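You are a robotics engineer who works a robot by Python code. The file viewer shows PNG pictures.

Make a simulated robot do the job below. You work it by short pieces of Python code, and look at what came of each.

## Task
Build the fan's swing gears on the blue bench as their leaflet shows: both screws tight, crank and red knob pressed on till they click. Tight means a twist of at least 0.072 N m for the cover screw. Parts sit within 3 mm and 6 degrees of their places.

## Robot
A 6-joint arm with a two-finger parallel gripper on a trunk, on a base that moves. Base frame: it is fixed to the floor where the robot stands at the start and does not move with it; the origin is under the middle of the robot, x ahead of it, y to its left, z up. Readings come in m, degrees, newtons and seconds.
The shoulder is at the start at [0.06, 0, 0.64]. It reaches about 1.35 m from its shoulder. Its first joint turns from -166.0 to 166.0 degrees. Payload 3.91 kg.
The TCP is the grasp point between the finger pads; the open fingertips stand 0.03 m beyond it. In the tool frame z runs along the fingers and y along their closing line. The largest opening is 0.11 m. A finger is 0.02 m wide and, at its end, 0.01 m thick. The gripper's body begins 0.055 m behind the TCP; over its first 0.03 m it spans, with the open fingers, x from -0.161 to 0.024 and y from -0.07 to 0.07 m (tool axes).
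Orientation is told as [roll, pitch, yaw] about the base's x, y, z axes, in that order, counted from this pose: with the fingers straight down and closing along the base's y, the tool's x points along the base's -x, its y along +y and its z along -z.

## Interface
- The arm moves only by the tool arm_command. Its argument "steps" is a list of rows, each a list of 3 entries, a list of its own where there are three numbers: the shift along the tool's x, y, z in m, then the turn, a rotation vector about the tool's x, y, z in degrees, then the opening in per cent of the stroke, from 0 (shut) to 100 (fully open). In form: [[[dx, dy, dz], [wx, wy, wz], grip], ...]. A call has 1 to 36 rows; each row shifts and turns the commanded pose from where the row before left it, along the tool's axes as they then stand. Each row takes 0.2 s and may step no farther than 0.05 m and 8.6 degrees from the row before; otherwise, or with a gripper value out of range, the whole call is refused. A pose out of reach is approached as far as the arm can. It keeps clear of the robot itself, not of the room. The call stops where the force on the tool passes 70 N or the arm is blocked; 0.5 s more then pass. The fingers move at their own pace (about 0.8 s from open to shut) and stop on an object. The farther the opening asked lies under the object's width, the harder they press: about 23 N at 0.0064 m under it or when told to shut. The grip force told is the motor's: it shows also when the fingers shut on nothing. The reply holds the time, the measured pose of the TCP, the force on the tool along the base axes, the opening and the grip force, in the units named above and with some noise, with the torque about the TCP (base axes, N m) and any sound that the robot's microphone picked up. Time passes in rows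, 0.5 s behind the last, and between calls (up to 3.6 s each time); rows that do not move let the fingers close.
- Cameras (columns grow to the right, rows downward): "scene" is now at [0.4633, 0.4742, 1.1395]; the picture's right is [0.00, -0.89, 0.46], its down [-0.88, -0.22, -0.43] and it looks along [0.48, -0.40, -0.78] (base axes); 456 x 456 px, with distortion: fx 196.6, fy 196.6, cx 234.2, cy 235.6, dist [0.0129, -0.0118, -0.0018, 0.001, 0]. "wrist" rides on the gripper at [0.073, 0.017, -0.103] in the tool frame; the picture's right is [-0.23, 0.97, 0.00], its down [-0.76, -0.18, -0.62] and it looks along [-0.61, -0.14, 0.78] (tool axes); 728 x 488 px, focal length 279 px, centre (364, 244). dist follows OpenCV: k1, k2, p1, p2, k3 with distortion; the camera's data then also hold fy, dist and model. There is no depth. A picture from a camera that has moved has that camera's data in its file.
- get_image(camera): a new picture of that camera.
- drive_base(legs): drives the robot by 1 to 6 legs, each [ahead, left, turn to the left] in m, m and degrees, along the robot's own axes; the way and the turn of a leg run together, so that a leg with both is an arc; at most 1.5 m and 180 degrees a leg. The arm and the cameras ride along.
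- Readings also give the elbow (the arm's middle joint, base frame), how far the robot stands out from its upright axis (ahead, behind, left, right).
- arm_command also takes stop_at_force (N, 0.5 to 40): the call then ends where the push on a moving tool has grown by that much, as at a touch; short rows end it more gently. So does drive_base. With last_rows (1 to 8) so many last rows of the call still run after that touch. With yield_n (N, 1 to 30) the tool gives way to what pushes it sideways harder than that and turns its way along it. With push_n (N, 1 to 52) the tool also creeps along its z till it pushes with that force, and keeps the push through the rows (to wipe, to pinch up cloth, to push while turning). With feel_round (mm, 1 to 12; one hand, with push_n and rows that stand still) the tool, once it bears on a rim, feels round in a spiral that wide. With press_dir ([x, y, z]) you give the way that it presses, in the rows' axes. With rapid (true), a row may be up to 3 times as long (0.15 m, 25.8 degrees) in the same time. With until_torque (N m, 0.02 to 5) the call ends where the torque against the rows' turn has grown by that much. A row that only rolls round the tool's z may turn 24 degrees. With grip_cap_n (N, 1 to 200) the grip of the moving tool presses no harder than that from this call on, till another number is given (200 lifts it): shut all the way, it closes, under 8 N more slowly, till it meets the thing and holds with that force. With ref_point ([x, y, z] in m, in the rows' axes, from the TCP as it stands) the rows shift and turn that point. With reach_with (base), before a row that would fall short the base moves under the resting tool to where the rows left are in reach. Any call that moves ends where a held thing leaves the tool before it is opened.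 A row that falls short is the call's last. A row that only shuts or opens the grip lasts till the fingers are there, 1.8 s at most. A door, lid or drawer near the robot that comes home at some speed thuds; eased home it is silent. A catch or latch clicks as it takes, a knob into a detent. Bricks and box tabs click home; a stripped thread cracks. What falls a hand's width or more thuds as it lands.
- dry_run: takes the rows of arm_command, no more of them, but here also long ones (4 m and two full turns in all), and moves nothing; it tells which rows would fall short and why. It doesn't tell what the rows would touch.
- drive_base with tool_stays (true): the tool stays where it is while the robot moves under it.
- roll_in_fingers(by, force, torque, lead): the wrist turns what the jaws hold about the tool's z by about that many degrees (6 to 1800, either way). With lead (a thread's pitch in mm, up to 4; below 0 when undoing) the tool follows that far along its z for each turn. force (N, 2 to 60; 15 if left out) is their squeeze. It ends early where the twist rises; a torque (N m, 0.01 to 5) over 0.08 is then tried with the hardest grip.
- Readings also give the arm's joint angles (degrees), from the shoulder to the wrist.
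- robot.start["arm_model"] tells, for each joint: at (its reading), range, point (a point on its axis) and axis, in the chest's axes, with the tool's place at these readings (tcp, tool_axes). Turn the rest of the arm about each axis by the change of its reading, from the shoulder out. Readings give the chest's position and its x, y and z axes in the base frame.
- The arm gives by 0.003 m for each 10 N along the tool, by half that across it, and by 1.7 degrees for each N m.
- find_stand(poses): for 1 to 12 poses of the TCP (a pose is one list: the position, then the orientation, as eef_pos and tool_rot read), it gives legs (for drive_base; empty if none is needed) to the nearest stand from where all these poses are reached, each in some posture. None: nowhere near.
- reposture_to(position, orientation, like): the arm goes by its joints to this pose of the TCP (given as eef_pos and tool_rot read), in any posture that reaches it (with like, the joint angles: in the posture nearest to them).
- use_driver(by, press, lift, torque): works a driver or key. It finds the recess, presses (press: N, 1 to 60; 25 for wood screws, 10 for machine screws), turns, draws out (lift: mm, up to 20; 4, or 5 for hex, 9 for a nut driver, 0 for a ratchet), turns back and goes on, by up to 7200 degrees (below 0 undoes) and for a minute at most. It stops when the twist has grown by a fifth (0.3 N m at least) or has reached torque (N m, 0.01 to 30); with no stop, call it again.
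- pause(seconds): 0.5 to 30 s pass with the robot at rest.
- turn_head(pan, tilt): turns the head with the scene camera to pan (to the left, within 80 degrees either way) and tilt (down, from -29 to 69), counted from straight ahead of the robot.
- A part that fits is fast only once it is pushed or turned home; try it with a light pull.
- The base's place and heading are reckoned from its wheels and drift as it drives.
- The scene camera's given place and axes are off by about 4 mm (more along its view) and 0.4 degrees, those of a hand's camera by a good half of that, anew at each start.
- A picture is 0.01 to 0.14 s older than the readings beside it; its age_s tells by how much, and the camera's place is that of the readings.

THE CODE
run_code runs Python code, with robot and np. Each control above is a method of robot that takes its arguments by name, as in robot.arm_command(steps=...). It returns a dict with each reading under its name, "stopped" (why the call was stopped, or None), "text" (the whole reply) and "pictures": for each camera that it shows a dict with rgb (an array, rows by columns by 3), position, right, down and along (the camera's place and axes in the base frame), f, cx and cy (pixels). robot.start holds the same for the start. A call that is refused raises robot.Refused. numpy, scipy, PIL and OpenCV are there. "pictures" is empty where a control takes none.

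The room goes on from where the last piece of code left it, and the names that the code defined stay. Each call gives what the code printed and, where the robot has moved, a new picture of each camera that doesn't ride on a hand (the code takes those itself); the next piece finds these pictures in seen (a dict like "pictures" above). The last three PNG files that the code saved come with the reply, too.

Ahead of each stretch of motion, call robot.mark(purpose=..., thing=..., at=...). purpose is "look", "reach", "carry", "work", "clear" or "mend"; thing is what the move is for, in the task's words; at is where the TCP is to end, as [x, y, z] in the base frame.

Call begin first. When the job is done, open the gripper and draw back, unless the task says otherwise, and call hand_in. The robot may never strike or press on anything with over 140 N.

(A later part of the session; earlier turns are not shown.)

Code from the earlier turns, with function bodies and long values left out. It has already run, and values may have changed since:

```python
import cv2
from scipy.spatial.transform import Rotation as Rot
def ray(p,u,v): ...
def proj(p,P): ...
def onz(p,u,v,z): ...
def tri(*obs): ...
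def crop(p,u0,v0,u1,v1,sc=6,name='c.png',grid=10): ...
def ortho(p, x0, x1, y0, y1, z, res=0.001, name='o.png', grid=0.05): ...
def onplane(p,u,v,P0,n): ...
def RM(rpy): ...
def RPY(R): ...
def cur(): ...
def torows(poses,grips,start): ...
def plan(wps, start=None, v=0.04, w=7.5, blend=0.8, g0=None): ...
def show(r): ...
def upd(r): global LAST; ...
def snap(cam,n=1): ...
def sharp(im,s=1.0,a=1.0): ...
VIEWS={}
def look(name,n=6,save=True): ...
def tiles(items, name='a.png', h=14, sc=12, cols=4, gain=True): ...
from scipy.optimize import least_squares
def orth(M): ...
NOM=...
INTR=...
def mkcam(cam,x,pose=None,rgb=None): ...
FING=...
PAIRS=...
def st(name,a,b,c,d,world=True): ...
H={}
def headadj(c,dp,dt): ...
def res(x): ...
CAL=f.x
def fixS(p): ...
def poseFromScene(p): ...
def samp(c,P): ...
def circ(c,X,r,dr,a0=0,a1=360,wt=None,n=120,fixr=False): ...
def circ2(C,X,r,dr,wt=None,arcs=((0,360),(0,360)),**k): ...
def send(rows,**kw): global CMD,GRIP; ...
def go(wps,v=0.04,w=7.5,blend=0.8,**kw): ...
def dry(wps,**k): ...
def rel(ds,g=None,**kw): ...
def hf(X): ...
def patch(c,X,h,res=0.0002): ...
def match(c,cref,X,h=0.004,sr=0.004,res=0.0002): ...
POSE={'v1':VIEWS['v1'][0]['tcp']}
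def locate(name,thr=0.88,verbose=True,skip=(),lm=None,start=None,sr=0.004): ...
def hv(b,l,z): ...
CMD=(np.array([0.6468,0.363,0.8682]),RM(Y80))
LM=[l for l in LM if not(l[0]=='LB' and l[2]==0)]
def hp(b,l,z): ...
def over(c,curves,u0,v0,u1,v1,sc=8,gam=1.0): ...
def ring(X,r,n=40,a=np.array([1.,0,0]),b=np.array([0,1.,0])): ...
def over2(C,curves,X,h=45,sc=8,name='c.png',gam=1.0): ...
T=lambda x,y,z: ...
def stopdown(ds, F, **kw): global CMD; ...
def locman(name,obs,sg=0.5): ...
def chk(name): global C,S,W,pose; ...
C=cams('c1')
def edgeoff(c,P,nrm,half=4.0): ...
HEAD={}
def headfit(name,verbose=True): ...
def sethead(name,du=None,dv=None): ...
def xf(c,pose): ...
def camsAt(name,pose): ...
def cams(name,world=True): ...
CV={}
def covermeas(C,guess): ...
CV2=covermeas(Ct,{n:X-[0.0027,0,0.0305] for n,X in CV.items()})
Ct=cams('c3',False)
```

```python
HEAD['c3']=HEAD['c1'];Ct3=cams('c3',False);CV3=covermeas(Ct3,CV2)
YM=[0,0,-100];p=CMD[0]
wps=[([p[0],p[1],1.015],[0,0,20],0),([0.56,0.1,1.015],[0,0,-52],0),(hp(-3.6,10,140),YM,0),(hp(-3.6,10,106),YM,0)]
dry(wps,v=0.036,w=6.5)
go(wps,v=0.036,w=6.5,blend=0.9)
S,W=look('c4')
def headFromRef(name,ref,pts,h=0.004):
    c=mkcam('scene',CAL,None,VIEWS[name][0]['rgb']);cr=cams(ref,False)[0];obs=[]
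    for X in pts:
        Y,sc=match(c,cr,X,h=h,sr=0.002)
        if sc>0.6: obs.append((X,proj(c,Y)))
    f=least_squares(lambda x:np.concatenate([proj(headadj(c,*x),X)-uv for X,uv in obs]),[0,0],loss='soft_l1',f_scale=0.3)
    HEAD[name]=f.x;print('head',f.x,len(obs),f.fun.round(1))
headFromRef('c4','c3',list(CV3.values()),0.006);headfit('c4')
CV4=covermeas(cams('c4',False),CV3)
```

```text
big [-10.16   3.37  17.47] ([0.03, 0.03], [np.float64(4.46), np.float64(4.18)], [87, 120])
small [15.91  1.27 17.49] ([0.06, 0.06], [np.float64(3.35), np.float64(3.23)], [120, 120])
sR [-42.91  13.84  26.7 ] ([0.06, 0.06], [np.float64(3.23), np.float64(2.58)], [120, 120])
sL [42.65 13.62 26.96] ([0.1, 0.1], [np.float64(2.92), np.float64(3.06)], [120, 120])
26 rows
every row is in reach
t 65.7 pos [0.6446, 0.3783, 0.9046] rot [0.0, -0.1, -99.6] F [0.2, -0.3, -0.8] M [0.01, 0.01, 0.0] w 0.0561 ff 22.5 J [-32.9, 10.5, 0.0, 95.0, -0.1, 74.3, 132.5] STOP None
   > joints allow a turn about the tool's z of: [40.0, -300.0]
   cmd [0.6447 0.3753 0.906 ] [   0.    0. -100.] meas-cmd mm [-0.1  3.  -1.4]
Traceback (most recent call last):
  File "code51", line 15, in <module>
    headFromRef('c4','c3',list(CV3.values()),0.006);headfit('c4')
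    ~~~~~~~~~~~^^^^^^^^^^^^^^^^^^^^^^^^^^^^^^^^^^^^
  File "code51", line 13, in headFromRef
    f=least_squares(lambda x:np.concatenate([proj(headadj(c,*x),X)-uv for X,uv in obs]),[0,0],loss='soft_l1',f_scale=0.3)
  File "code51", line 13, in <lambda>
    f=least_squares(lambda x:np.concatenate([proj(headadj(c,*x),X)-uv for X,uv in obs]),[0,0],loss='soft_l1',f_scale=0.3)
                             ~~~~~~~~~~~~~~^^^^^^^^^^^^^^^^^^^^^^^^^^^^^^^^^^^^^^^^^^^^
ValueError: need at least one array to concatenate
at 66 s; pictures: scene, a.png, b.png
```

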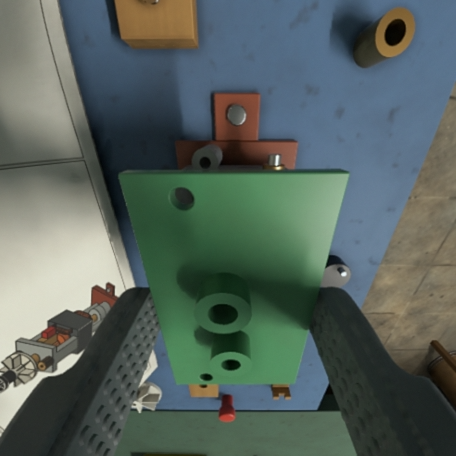

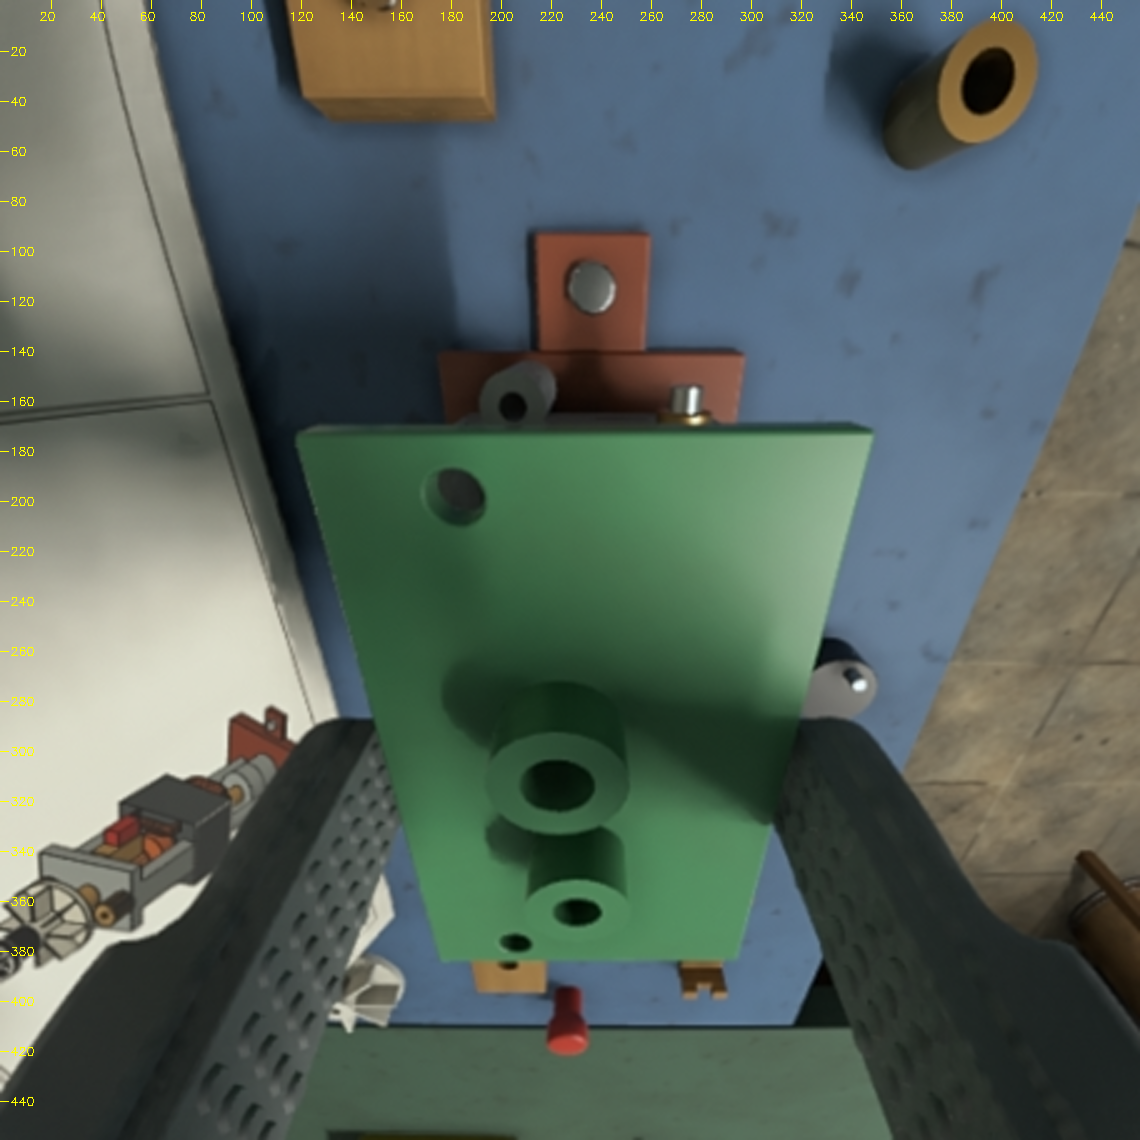

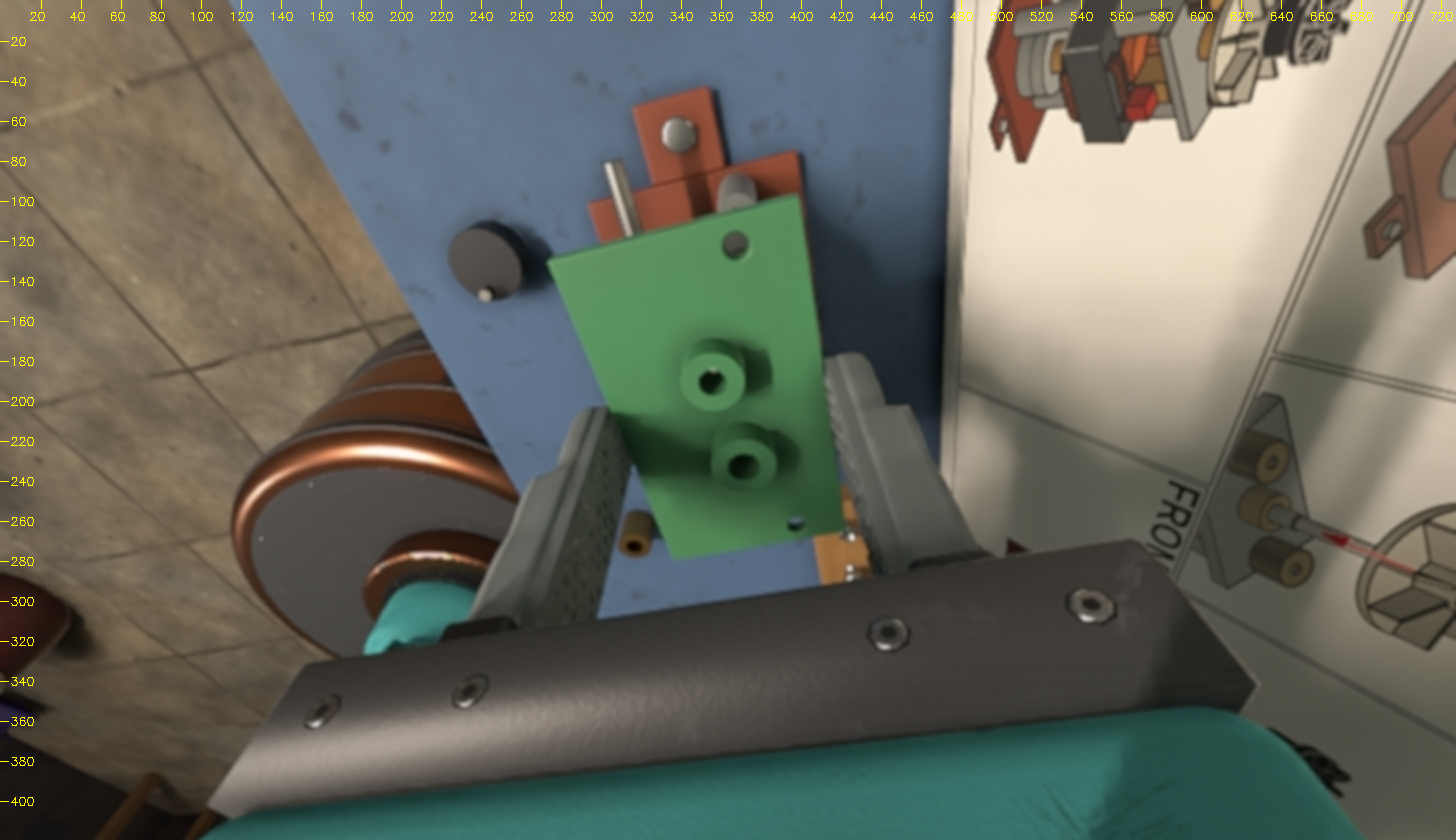

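```python
S3_,W3_=VIEWS['c3'];S4_,W4_=VIEWS['c4']
tiles([(S3_,110.5,168.5,'cRB'),(S3_,344,167,'cRF'),(S3_,291.5,382,'cLF'),(S3_,171,383,'cLB'),
(S4_,117.5,174,'cRB'),(S4_,349,172.5,'cRF'),(S4_,295,383.5,'cLF'),(S4_,176,384,'cLB'),
(W3_,422.5,264.5,'cRB'),(W3_,336.5,278,'cRF'),(W3_,273.5,130,'cLF'),(W3_,399.5,96,'cLB'),
(W4_,421.5,264.5,'cRB'),(W4_,336.5,279,'cRF'),(W4_,273,130,'cLF'),(W4_,399,96,'cLB')],'a.png')
tiles([(S4_,213.3,92.7,'tRB'),(S4_,259.5,92.7,'tRF'),(S4_,175,140.5,'pRB'),(S4_,297.5,140.5,'pRF'),
(S4_,204.5,162,'bossR'),(S4_,236,114,'boltR'),(S4_,343,273,'pin'),(S4_,394.5,31.5,'bush'),
(W4_,315,53,'tLF'),(W4_,355.5,42.5,'tLB'),(W4_,293,101,'pLF'),(W4_,399,75,'pLB'),
(W4_,338.5,66.5,'boltL'),(W4_,242,146.7,'pin'),(W4_,316.3,272,'bush'),(S4_,203.3,385.3,'blkY')],'b.png')
tiles([(S4_,149.5,287,'f+'),(S4_,319.5,287,'f-'),(S3_,143,284,'f+'),(S3_,315,283.5,'f-'),
(VIEWS['c1'][0],119.7,284,'f+-'),(VIEWS['c1'][0],133,320.5,'f++'),(VIEWS['c1'][0],339.3,283.7,'f--'),(VIEWS['c1'][0],327.3,320.5,'f-+'),
(VIEWS['w9'][0],142,282,'f+-'),(VIEWS['w9'][0],152,319,'f++'),(VIEWS['w9'][0],322,282,'f--'),(VIEWS['w9'][0],312.5,319,'f-+'),
(VIEWS['g7'][0],181.3,42,'tLF'),(VIEWS['g7'][0],252.7,41.5,'tLB'),(VIEWS['g7'][0],129,119.5,'pLF'),(VIEWS['g7'][0],310.3,118.7,'pLB')],'c.png')
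```

```text
at 66 s; pictures: a.png, b.png, c.png
```

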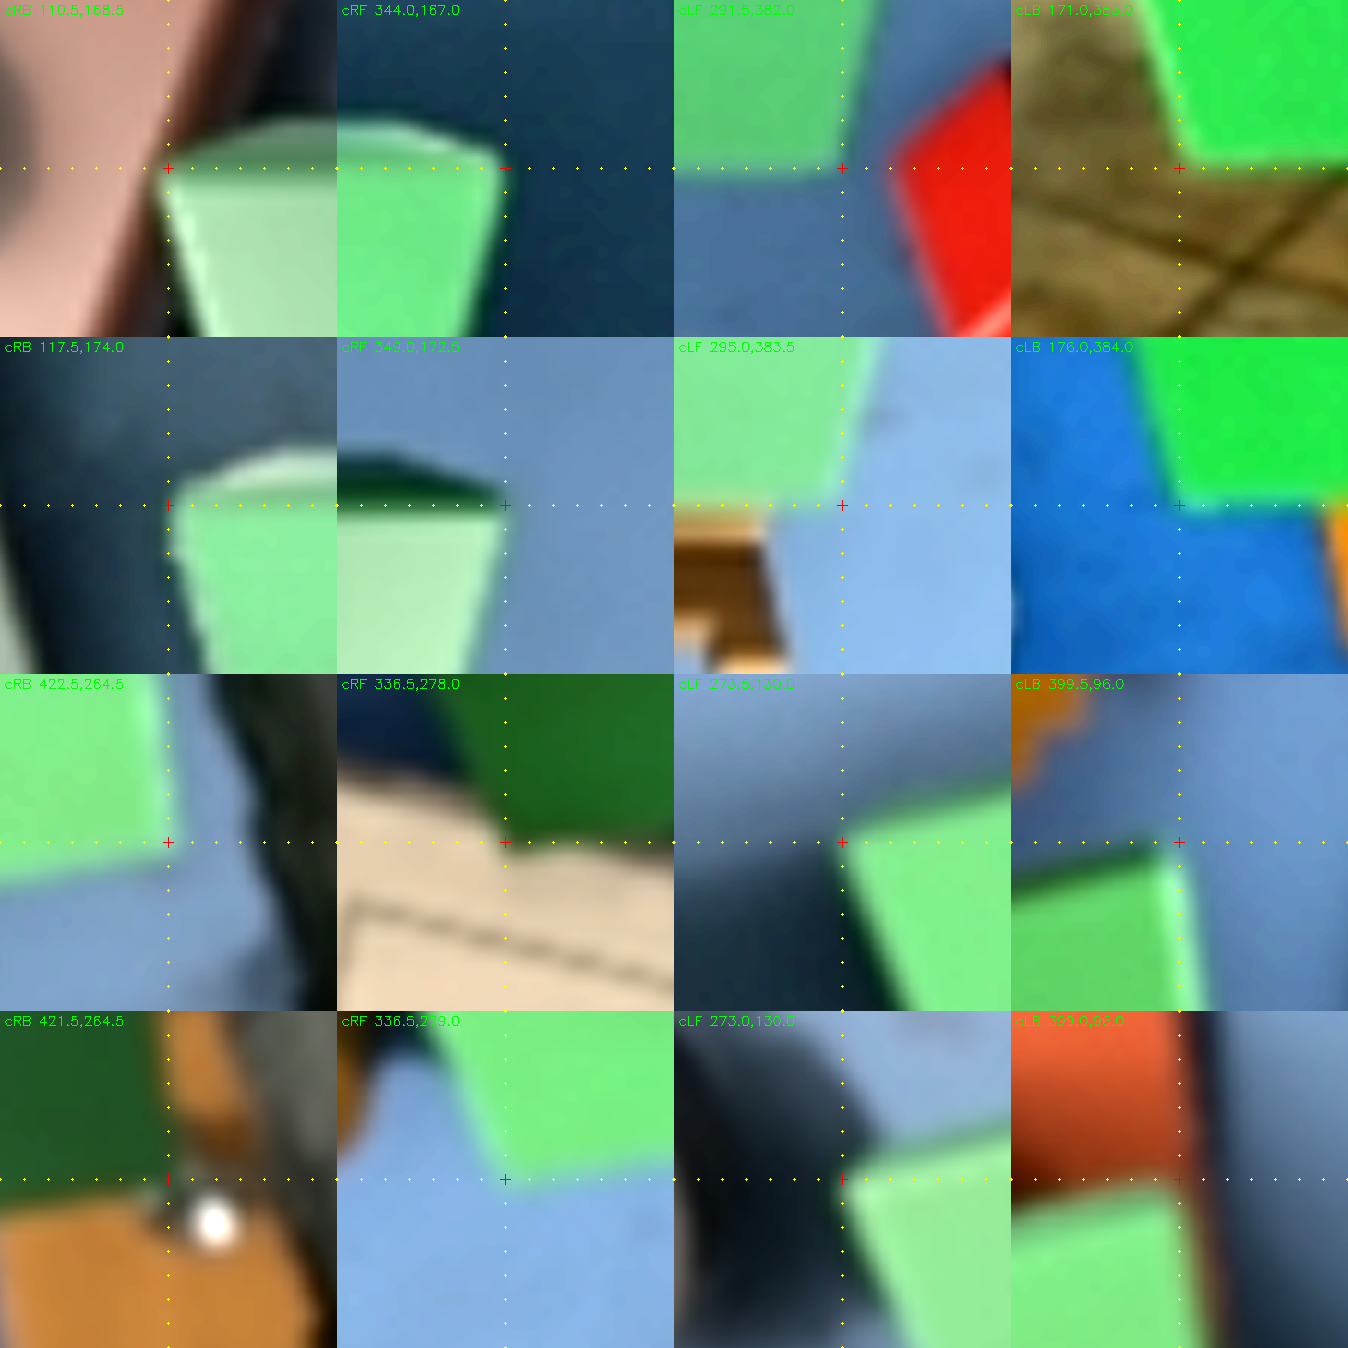

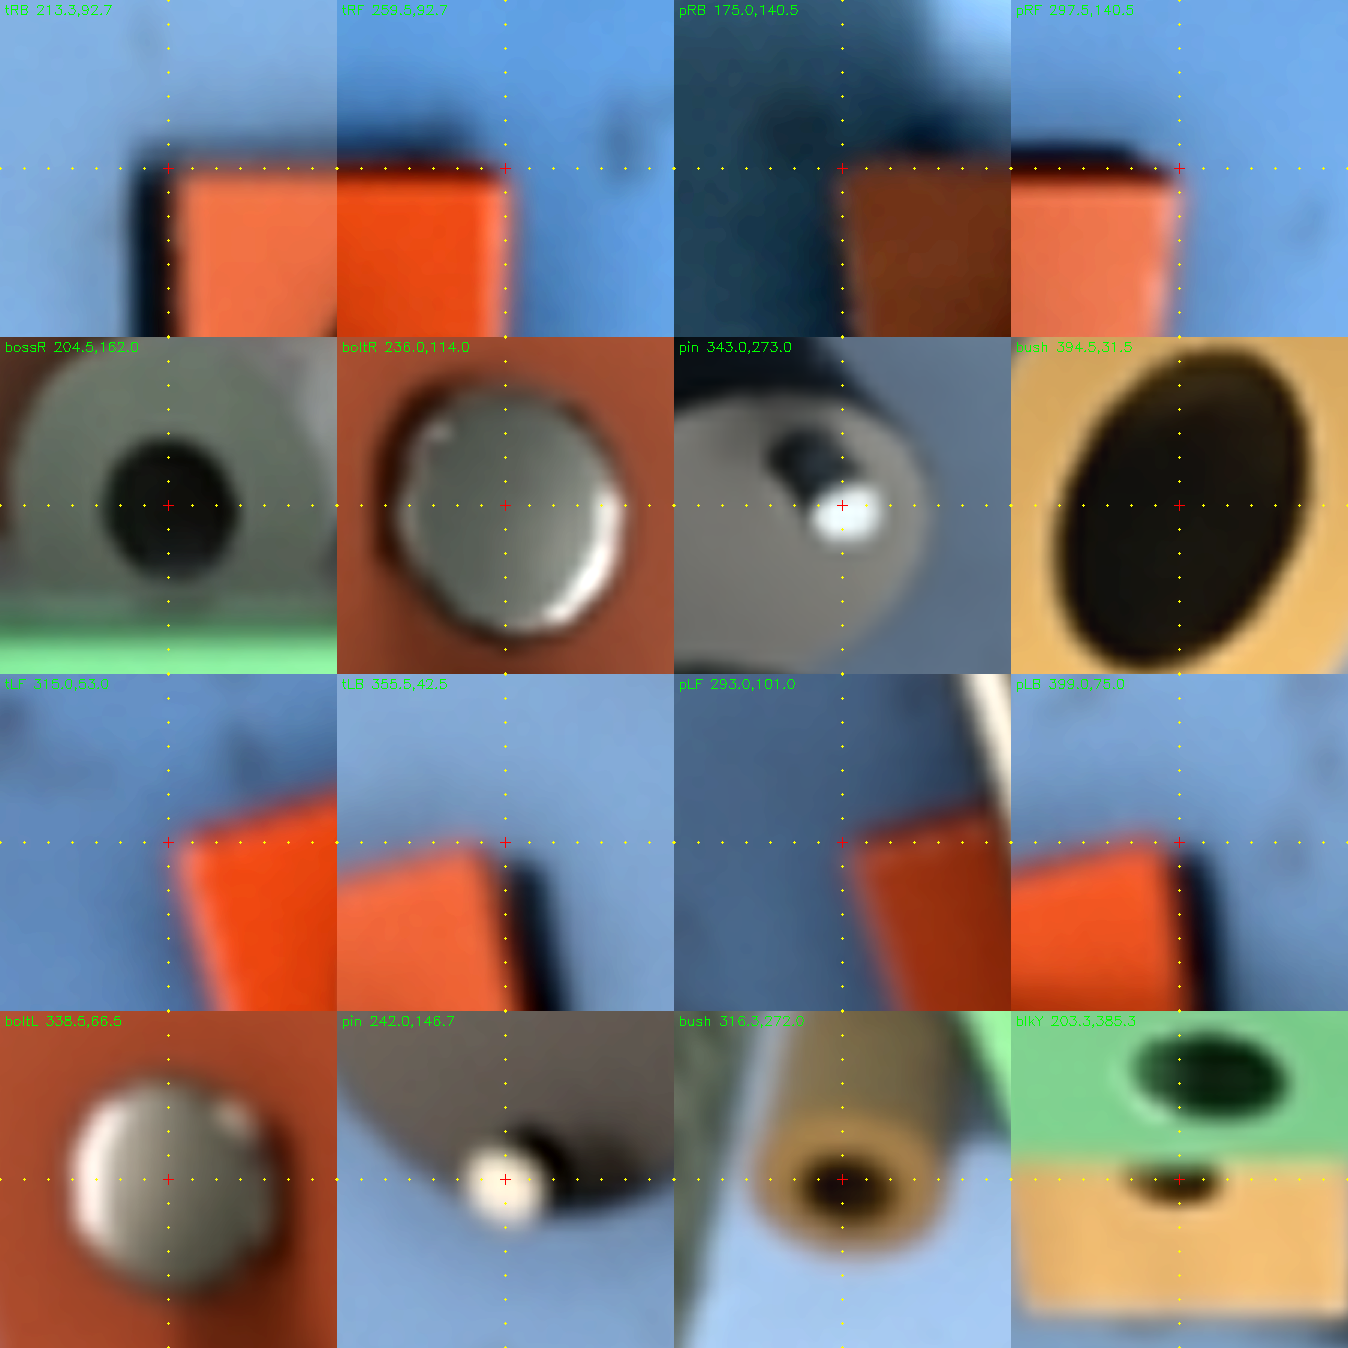

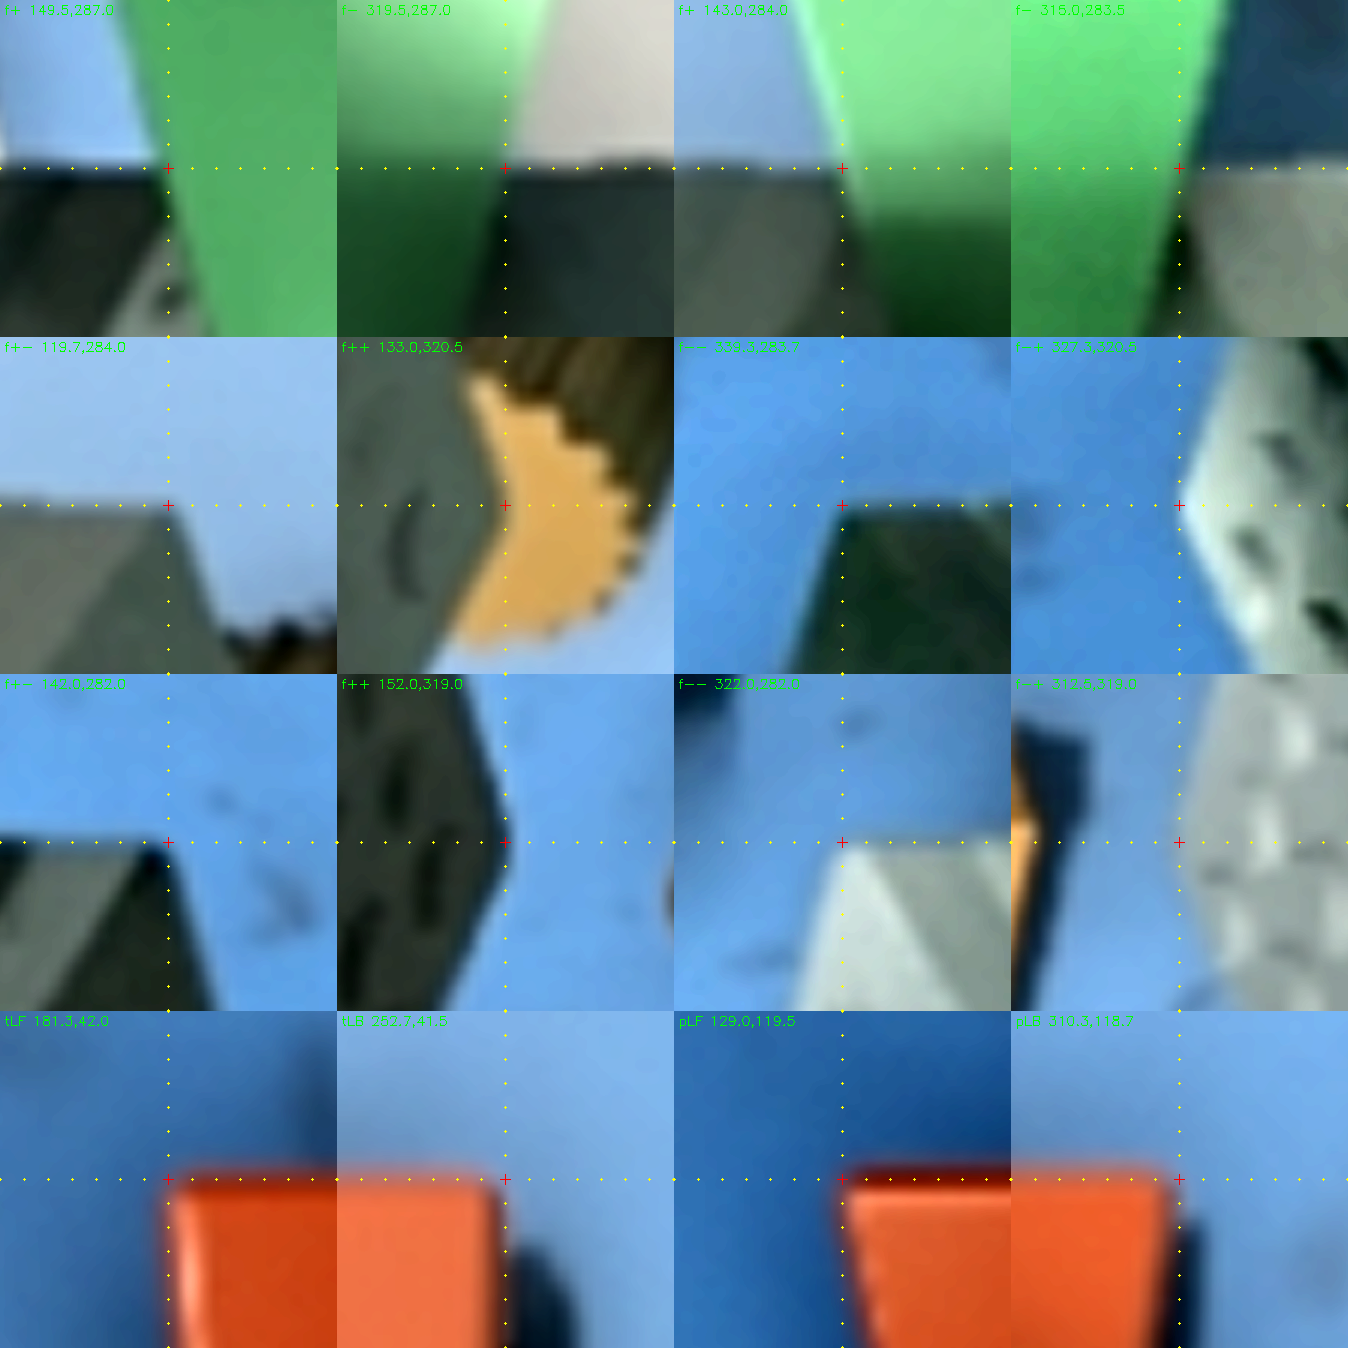

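```python
OBS=[]  # (view, cam, name, u, v, sigma); names starting with T: ride with the tool
def add(view,k,d,sg=0.4):
    for n,uv in d.items(): OBS.append((view,k,n,uv[0],uv[1],uv[2] if len(uv)>2 else sg))
for vw,d in PAIRS.items():
    add(vw,0,{n:q[:2] for n,q in d.items()},0.35);add(vw,1,{n:q[2:] for n,q in d.items()},0.35)
add('v1',0,dict(LF=(185.6,185.7),pLF=(183.3,153.7),pLB=(289,153.3)));add('v1',1,dict(boltR=(332.7,45.5),tRF=(347.8,21),tRB=(310.3,32.3),pRF=(390.3,53),pRB=(290,80.5)))
add('c3',0,{'T:cRB':(109.3,169),'T:cRF':(344.2,166.6),'T:cLF':(291.2,382.5),'T:cLB':(171.3,383.3)})
add('c4',0,{'T:cRB':(117.3,174),'T:cRF':(349.2,172.4),'T:cLF':(294.7,383.9),'T:cLB':(176,384.4)})
add('c3',1,{'T:cRB':(423.4,265.3),'T:cRF':(336.6,278.8),'T:cLF':(272.7,129.2),'T:cLB':(399.3,96)})
add('c4',1,{'T:cRF':(336.6,279.6),'T:cLF':(272.3,129.2),'T:cLB':(398.9,95.6)})
add('c4',0,dict(tRB=(213.5,92.6),tRF=(260,92.7),pRB=(174.4,140),pRF=(297.8,141),bossR=(204.7,162.4,.25),boltR=(236.2,114.3),pin=(343.4,273.6,.25),bush=(394.7,31.9,.25)),0.5)
add('c4',1,dict(tLF=(314.9,52.4),tLB=(354.2,41.8),pLF=(293,100.4),pLB=(398.5,74),boltL=(338.9,67),pin=(242,147.3,.25),bush=(316.8,272.9,.25)),0.5)
add('g7',0,dict(tLF=(180.8,41.5),tLB=(252.4,40.6),pLF=(128.4,119.3),pLB=(310.2,118),LB=(320.3,168.5),LF=(110.5,169.5),RF=(159.3,340.5),pin=(10.3,172)),0.6)
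add('w5',0,dict(bossL=(300.5,336.7),LB=(331,345),tLF=(240,240.5),tLB=(285.5,240.5),boltL=(262.5,260.5),pLF=(199.5,274),pLB=(321.5,274),slotR1=(225.3,417.3),pin=(122.3,316.5)),0.8)
add('w5',1,dict(bossL=(294.3,176.2),LB=(262,171.5),LF=(371.7,147.6),slotL1=(356.3,151),boltL=(335.5,179.5),tLB=(323,194),pin=(461.7,105)),0.6)
for n,q in dict(kbig=(222.4,259.5,369.3,199.3),ksmall=(228,302.4,355.6,160),ksR=(195.4,179.7,393.4,229.5),ksL=(208.9,322.5,366.1,99.4),kRB=(155.8,162.5,416,232.4),kRF=(302.1,161.2,338,246.7),kLF=(277.5,329,285.5,106.7)).items():
    add('c1',0,{n:q[:2]});add('c1',1,{n:q[2:]})
# round holes, fitted by their rims
def addhole(view,k,n,X,r_,dr=0.0009,wt=(-1,-1,-1)):
    c=camsAt(view,POSE[view])[k];Y=circ(c,X,r_,dr,wt=wt)[0]
    if np.linalg.norm(Y-X)<0.001: add(view,k,{n:tuple(proj(c,Y))},0.25)
for vw in('g5','g7','g8','y4','y5','w9'):
    addhole(vw,0,'bossL',H['bossL'],0.0025);addhole(vw,1,'bossR',H['bossR'],0.0025);addhole(vw,1,'pin',H['pin'],0.002,wt=(1,1,1))
for vw in('g8','y5','w9'): addhole(vw,1,'bossL',H['bossL'],0.0025);addhole(vw,0,'bossR',H['bossR'],0.0025)
for vw in('g5','g7','g8'): addhole(vw,0,'holeY',H['holeY'],0.0035)
for vw in('g5','g7','g8','y4','y5','w9'):
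    Cc=camsAt(vw,POSE[vw])
    for n,X,k,cr in LM:
        if n[:4] in('boss','hole') or (vw=='g7' and k==0): continue
        Y,sc=match(Cc[k],cr,X,sr=0.0012)
        if sc>0.92: add(vw,k,{n:tuple(proj(Cc[k],Y))},0.5)
FOBS=[('v0' if w>.1 else 'v1',0 if cam=='scene' else 1,w,sy,sx,u,v,sg) for cam,w,sy,sx,u,v,sg in FING]
FOBS+=[('c1',0,.0748,1,-1,120.2,283.9,.4),('c1',0,.0748,1,1,133.3,321,.6),('c1',0,.0748,-1,-1,339,283.5,.4),('c1',0,.0748,-1,1,327,320.5,.6),('w9',0,.0609,1,-1,142,281.7,.4),('w9',0,.0609,1,1,152.6,319,.6),('w9',0,.0609,-1,-1,321.7,281.9,.4),('w9',0,.0609,-1,1,312,319,.6)]
def pj(Pc,cam,k):
    I=INTR[cam];a=Pc[:,0]/Pc[:,2];b=Pc[:,1]/Pc[:,2]
    if cam=='scene':
        k1,k2,p1,p2,k3=I['dist'];r2=a*a+b*b;q=1+k1*r2+k2*r2**2
        a,b=a*q+2*p1*a*b+p2*(r2+2*a*a),b*q+p1*(r2+2*b*b)+2*p2*a*b
    f=I['f']*(1+k*.01);return np.stack([a*f+I['cx'],b*f+I['cy']],1)
def bundle():
    views=sorted({o[0] for o in OBS});names=sorted({o[2] for o in OBS})
    X0={}
    for n in names:
        ob=[(camsAt(o[0],None if n[:2]=='T:' else POSE.get(o[0],VIEWS[o[0]][0]['tcp']))[o[1]],o[3],o[4]) for o in OBS if o[2]==n];X0[n]=tri(*ob)[0]
    x0=np.concatenate([CAL[:17],np.zeros(3),np.zeros(6*len(views)),np.concatenate([X0[n]*1e3 for n in names])]);nv=len(views)
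    vi=np.array([views.index(o[0]) for o in OBS]+[views.index(o[0]) for o in FOBS]);ki=np.array([o[1] for o in OBS]+[o[1] for o in FOBS]);ni=np.array([names.index(o[2]) for o in OBS])
    uv=np.array([o[3:5] for o in OBS]+[o[5:7] for o in FOBS]);sg=np.array([o[5] for o in OBS]+[o[7] for o in FOBS]);ist=np.array([o[2][:2]=='T:' for o in OBS]);F=np.array([o[2:5] for o in FOBS])
    P0=np.array([VIEWS[v][0]['tcp'][0] for v in views]);R0_=np.array([VIEWS[v][0]['tcp'][1] for v in views])
    def unpack(x):
        xv=x[20:20+6*nv].reshape(nv,6);return P0+xv[:,:3]*1e-3,Rot.from_rotvec(xv[:,3:],degrees=True).as_matrix()@R0_,x[20+6*nv:].reshape(-1,3)*1e-3,xv
    def rs(x):
        P,R,X,xv=unpack(x);n=len(OBS)
        Xt=np.where(ist[:,None],X[ni],np.einsum('nji,nj->ni',R[vi[:n]],X[ni]-P[vi[:n]]))
        Xt=np.vstack([Xt,np.stack([F[:,2]*(0.01+x[12]*1e-3),F[:,1]*(F[:,0]/2+x[13]*1e-3),np.full(len(F),0.03+x[14]*1e-3)],1)])
        e=np.zeros((len(Xt),2))
        for k,cam in enumerate(('scene','wrist')):
            m=ki==k;t=NOM[cam][0]+x[6*k:6*k+3]*1e-3;Q=Rot.from_rotvec(x[6*k+3:6*k+6],degrees=True).as_matrix()@NOM[cam][1]
            if k==0: t=t+np.einsum('nji,j->ni',R[vi[m]],x[17:20]*1e-3)
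            e[m]=pj((Xt[m]-t)@Q,cam,x[15+k])-uv[m]
        return np.concatenate([(e/sg[:,None]).ravel(),x[:20]/np.array([8,4,15,.4,.4,.4,3,2.5,4,.25,.25,.25,1,1,.3,.4,.4,3,3,2]),(xv/np.array([1,1,1,.15,.15,.15])).ravel()])
    f=least_squares(rs,x0,loss='soft_l1');P,R,X,xv=unpack(f.x)
    print('cal',f.x[:20].round(2),'cost',round(f.cost,1),len(f.fun))
    e=np.linalg.norm(f.fun[:2*len(uv)].reshape(-1,2),axis=1)*sg
    print('median px',np.median(e).round(2),[(o[:3],round(float(q),1)) for o,q in zip(OBS+FOBS,e) if q>1.0])
    for v,q in zip(views,xv): print(v,q.round(2))
    return f.x[:20],{v:(p,r_) for v,p,r_ in zip(views,P,R)},dict(zip(names,X))
calB,poseB,XB=bundle()
for n in XB:
    if n in H: print(n,hf(XB[n]).round(1),hf(H[n]).round(1))
```

```text
cal [ 6.34 -0.01 13.89  0.03 -0.14  0.07  2.18  2.8   0.35  0.09  0.15 -0.05 -0.45  0.96 -0.01  0.18 -0.05  0.27 -1.14 -0.8 ] cost 57.4 566
median px 0.19 [(('w5', 1, 'LB'), 1.1), (('g7', 0, 'bossL'), 1.0), (('v1', 0, 0.0437), 1.7), (('v0', 1, 0.1101), 1.2)]
c1 [ 0.    0.   -0.    0.01  0.   -0.  ]
c3 [-0. -0. -0. -0.  0. -0.]
c4 [ 1.28 -0.46 -0.65  0.01  0.02  0.02]
g5 [ 0.03  0.67 -0.63 -0.05 -0.02 -0.08]
g7 [-0.1  -0.67 -0.79 -0.05  0.04 -0.11]
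g8 [ 0.45  0.7   0.59  0.02 -0.04  0.03]
v0 [-0. -0.  0.  0. -0.  0.]
v1 [-0.14 -0.78  0.44 -0.   -0.04  0.02]
w5 [0.39 1.12 0.79 0.03 0.01 0.12]
w9 [-0.52  0.56  0.51  0.02 -0.01  0.01]
y4 [-0.06 -0.27 -0.09 -0.    0.05  0.  ]
y5 [-1.44 -0.6  -0.2  -0.01  0.   -0.01]
LB [25.2 46.2 35.9] [25.4 47.5 34.8]
LF [-31.7  46.2  35.7] [-32.   47.4  35.2]
RB [ 25.4 -27.9  35.4] [ 25.5 -27.3  34.8]
RF [-32.  -27.7  35.7] [-32.3 -27.   35.3]
boltL [-3.7 71.4  5.9] [-3.9 72.6  5.1]
boltR [ -3.7 -53.1   5. ] [ -4.  -52.4   5.1]
bossL [10.2 51.8 36. ] [10.3 52.9 35. ]
bossR [ 10.3 -33.4  35.9] [ 10.2 -32.8  35.2]
holeW [ 0.2 -0.8 11.3] [ 0.   0.  10.6]
holeY [-1.9 25.2 11.7] [-2.1 26.3 10.8]
pLB [31.3 59.3  2.1] [30.3 60.7  4.5]
pLF [-38.9  59.2   2.5] [-38.7  60.5   4.5]
pRB [ 31.7 -40.8   0.7] [ 30.3 -40.4   4.5]
pRF [-39.  -40.5   2.2] [-39.1 -40.    4.5]
pin [-79.5  42.3  17.6] [-79.8  43.3  17.3]
slotL1 [-24.2  46.3  36. ] [-24.3  47.4  35.4]
slotL2 [-17.3  46.3  35.9] [-17.5  47.4  35.2]
slotR1 [-24.3 -27.8  35.8] [-24.5 -27.1  35.3]
slotR2 [-17.6 -27.8  35.7] [-17.8 -27.2  35.2]
tLB [ 8.2 81.5  2.7] [ 8.  82.6  2.3]
tLF [-15.8  81.3   3.2] [-16.1  82.4   3.2]
tRB [  8.3 -62.8   2.4] [  8.  -62.1   3. ]
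tRF [-16.1 -62.8   2.4] [-16.5 -62.1   3. ]
at 66 s; pictures: none, as the robot has not moved
```

```python
CAL=calB.copy();POSE.update(poseB)
for n in XB:
    if n[:2]!='T:': H[n]=XB[n]
def camsAt(name,pose):
    S,W=VIEWS[name];R=(pose or S['tcp'])[1]
    c=mkcam('scene',CAL,None,S['rgb']);c['position']=c['position']+R.T@(CAL[17:20]*1e-3)
    return xf(c,pose),mkcam('wrist',CAL,pose,W['rgb'])
C9=camsAt('w9',POSE['w9']);C5=camsAt('y5',POSE['y5'])
YT=tri((C9[0],262.3,256.6),(C9[1],343.8,209.2));WT=tri((C9[0],262.4,286.8),(C9[1],328.6,164.9))
print('yellow top',hf(YT[0]),YT[1],'white top',hf(WT[0]),WT[1],'bosses',hf(H['bossL']),hf(H['bossR']))
print(hf(tri((C5[0],232.8,286.7),(C5[1],360.3,198.2))[0]),hf(tri((C5[0],239,311.4),(C5[1],343.6,149.4))[0]))
CV3=covermeas(cams('c3',False),CV3);CV4=covermeas(cams('c4',False),CV3)
pose=POSE['c4'];print(RPY(pose[1]))
for n in CV3: print(n,hf(pose[0]+pose[1]@CV3[n]).round(2),hf(pose[0]+pose[1]@CV4[n]).round(2))
for n in('cRB','cRF','cLF','cLB'): print(n,(XB['T:'+n]*1e3).round(1),hf(pose[0]+pose[1]@XB['T:'+n]).round(2))
```

```text
yellow top [-2.6825 26.3328 67.2877] [0.2, 0.2] white top [ 0.2501  0.5016 57.5849] [0.04, 0.04] bosses [10.0729 52.5983 35.9784] [ 10.125  -32.5596  35.9448]
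[-2.751  26.3147 67.3042] [ 0.347   0.4209 57.476 ]
big [-10.16   3.44  17.5 ] ([0.06, 0.06], [np.float64(4.44), np.float64(4.15)], [87, 120])
small [15.79  1.35 17.46] ([0.1, 0.1], [np.float64(3.34), np.float64(3.21)], [120, 120])
sR [-42.7   13.85  26.76] ([0.09, 0.09], [np.float64(3.21), np.float64(2.56)], [120, 120])
sL [42.46 13.65 26.8 ] ([0.04, 0.04], [np.float64(2.92), np.float64(3.05)], [120, 120])
big [-10.38   3.46  17.38] ([0.0, 0.0], [np.float64(4.39), np.float64(4.16)], [120, 120])
small [15.6   1.35 17.43] ([0.02, 0.02], [np.float64(3.38), np.float64(3.14)], [120, 120])
sR [-42.91  13.12  25.81] ([0.15, 0.15], [np.float64(3.03), np.float64(1.88)], [118, 120])
sL [42.42 13.08 26.76] ([0.06, 0.06], [np.float64(2.91), np.float64(3.01)], [120, 120])
[ -0.0232  -0.0932 -99.5756]
big [ 0.5   3.36 86.46] [ 0.52  3.14 86.59]
small [-1.78 29.29 86.47] [-1.78 29.1  86.49]
sR [ 11.15 -29.12  77.26] [ 10.42 -29.33  78.2 ]
sL [10.32 56.04 77.08] [ 9.75 55.99 77.12]
cRB [-48.9  28.7  26.6] [ 26.   -35.19  77.37]
cRF [-49.2 -28.3  27. ] [-30.97 -35.89  77.  ]
cLF [ 49.1 -28.8  27. ] [-32.22  62.33  76.92]
cLB [49.5 28.3 26.9] [24.91 63.23 76.98]
at 66 s; pictures: none, as the robot has not moved
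```

```python
def mkLM(view,pts):
    Cc=camsAt(view,POSE[view]);return [(n,onz(Cc[k],u,v,H[n][2] if n in H else z[0]),k,Cc[k]) for n,k,u,v,*z in pts]
LMc=mkLM('c4',[(o[2],o[1],o[3],o[4]) for o in OBS if o[0]=='c4' and o[2][:2]!='T:'])
go([(CMD[0]+hv(-0.65,-2.95,-2.5)*1e-3,[0,0,-100.4],0)],v=0.003)
def cchk(name):
    global S,W,pose,C
    S,W=look(name);pose=locate(name,lm=LMc,thr=0.85);C=camsAt(name,pose)
    Ct=cams(name,False)
    for n in CV3: print(n,hf(pose[0]+pose[1]@CV3[n]).round(2))
    print('slip',[((match(Ct[k],cams('c4',False)[k],CV3[n],h=0.009,sr=0.003)[0]-CV3[n])*1e3).round(1)[:2] for k in(0,1) for n in('big',)])
cchk('c5')
```

```text
t 67.2 pos [0.643, 0.3746, 0.9021] rot [0.0, -0.1, -100.0] F [-0.4, 0.3, 0.2] M [0.04, 0.0, -0.01] w 0.0561 ff 22.8 J [-32.7, 10.2, 0.0, 95.6, -0.2, 74.1, 132.9] STOP None
   > joints allow a turn about the tool's z of: [40.0, -300.0]
   cmd [0.6435 0.3725 0.9035] [   0.     0.  -100.4] meas-cmd mm [-0.5  2.1 -1.4]
c5 n [7, 7] med px 0.1 bad [] corr [ 0.87 -0.63  0.12 -0.05  0.15 -0.07]
  tcp in housing frame [ -4.31   9.36 102.22] rpy [  -0.14   -0.18 -100.07]
big [-0.93 -0.86 84.74]
small [-2.99 25.09 84.71]
sR [  9.42 -33.44  75.56]
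sL [ 9.32 51.72 75.26]
slip [array([0., 0.]), array([-0.,  0.])]
at 67 s; pictures: scene, a.png, b.png
```

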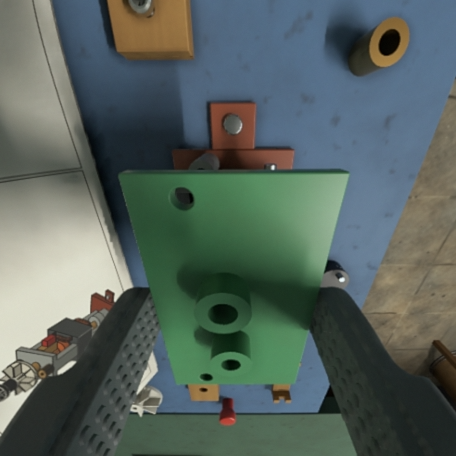

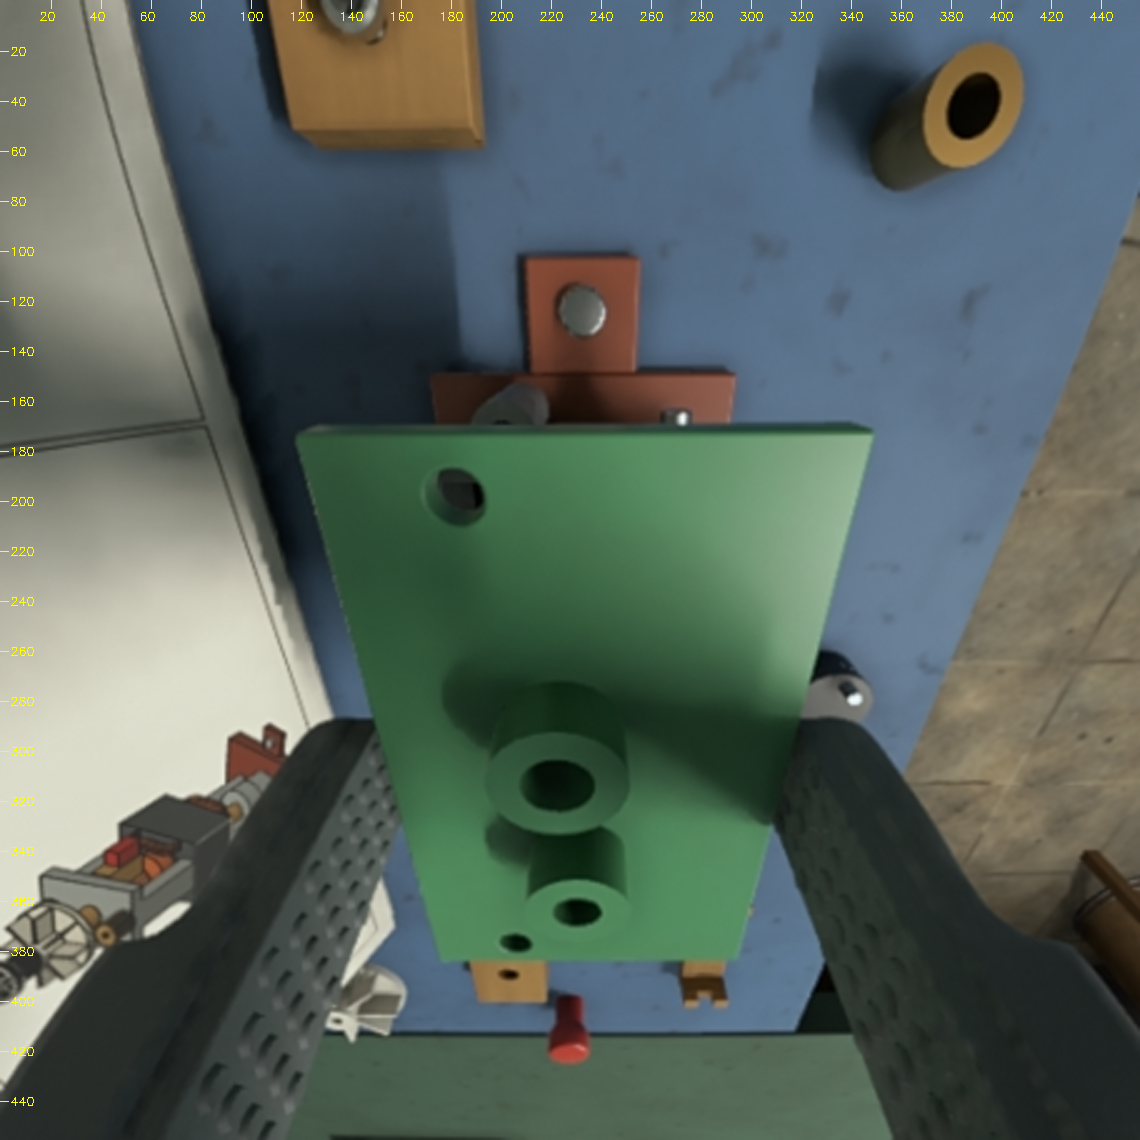

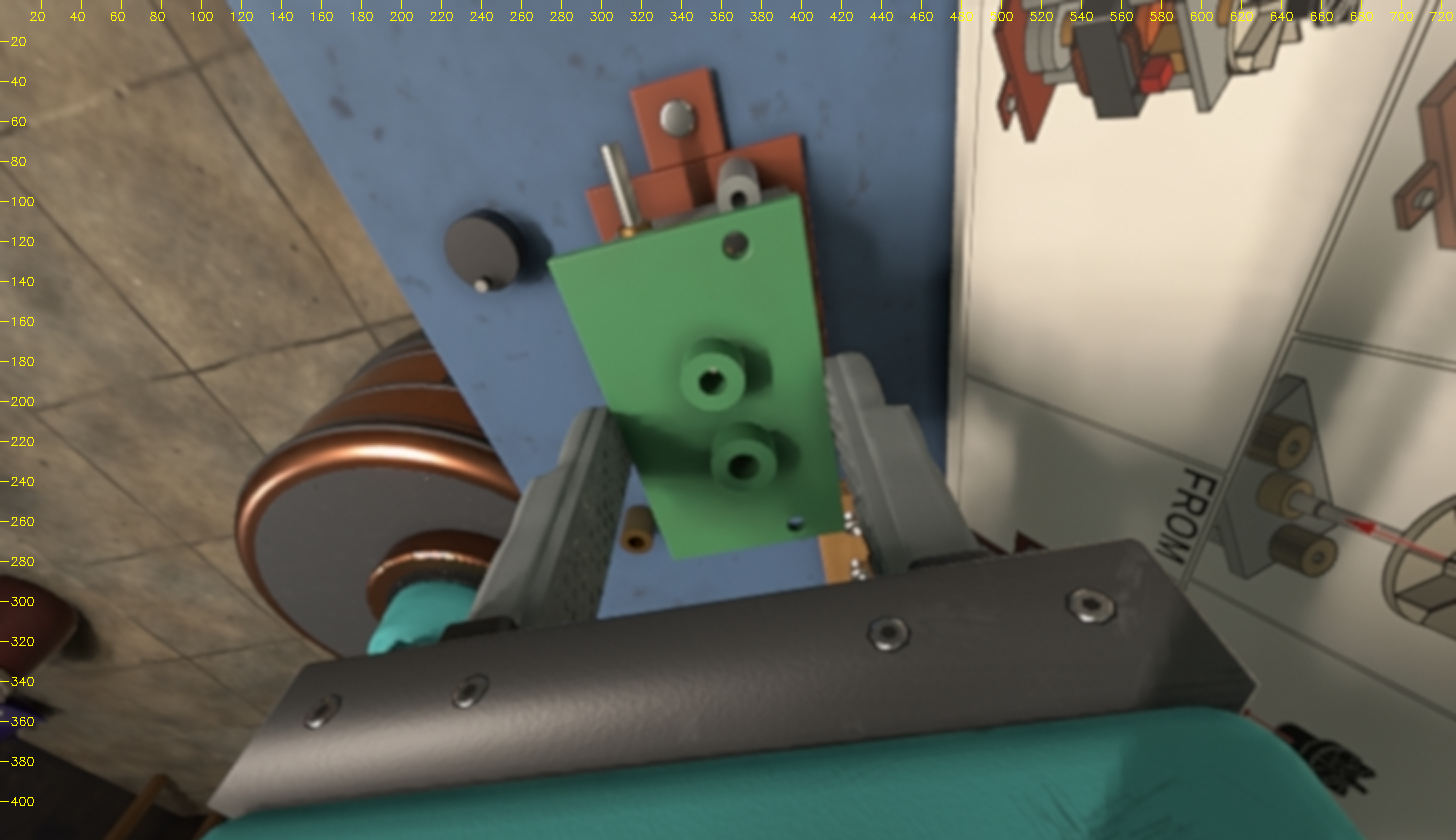

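```python
print('bossL check',hf(circ(C[1],H['bossL'],0.0025,0.001,wt=(-1,-1,-1))[0]))
rel([hv(0.4,0.7,-2)])
cchk('c6')
```

```text
bossL check [10.1154 52.4645 35.9784]
t 67.7 pos [0.6445, 0.3742, 0.9009] rot [-0.1, -0.1, -100.0] F [-0.4, 0.1, -0.6] M [0.0, -0.01, 0.02] w 0.0561 ff 22.7 J [-32.7, 10.3, 0.0, 95.6, -0.1, 74.0, 132.8] STOP None
   > joints allow a turn about the tool's z of: [40.0, -300.0]
   cmd [0.644  0.3732 0.9015] [   0.     0.  -100.4] meas-cmd mm [ 0.5  1.  -0.6]
c6 n [7, 7] med px 0.14 bad [] corr [-0.12 -0.3  -0.07 -0.07  0.12 -0.09]
  tcp in housing frame [ -3.8    9.37 100.83] rpy [  -0.21   -0.19 -100.09]
big [-0.44 -0.85 83.35]
small [-2.49 25.11 83.32]
sR [  9.89 -33.43  74.16]
sL [ 9.82 51.73 73.85]
slip [array([0., 0.]), array([0., 0.])]
at 68 s; pictures: scene, a.png, b.png
```

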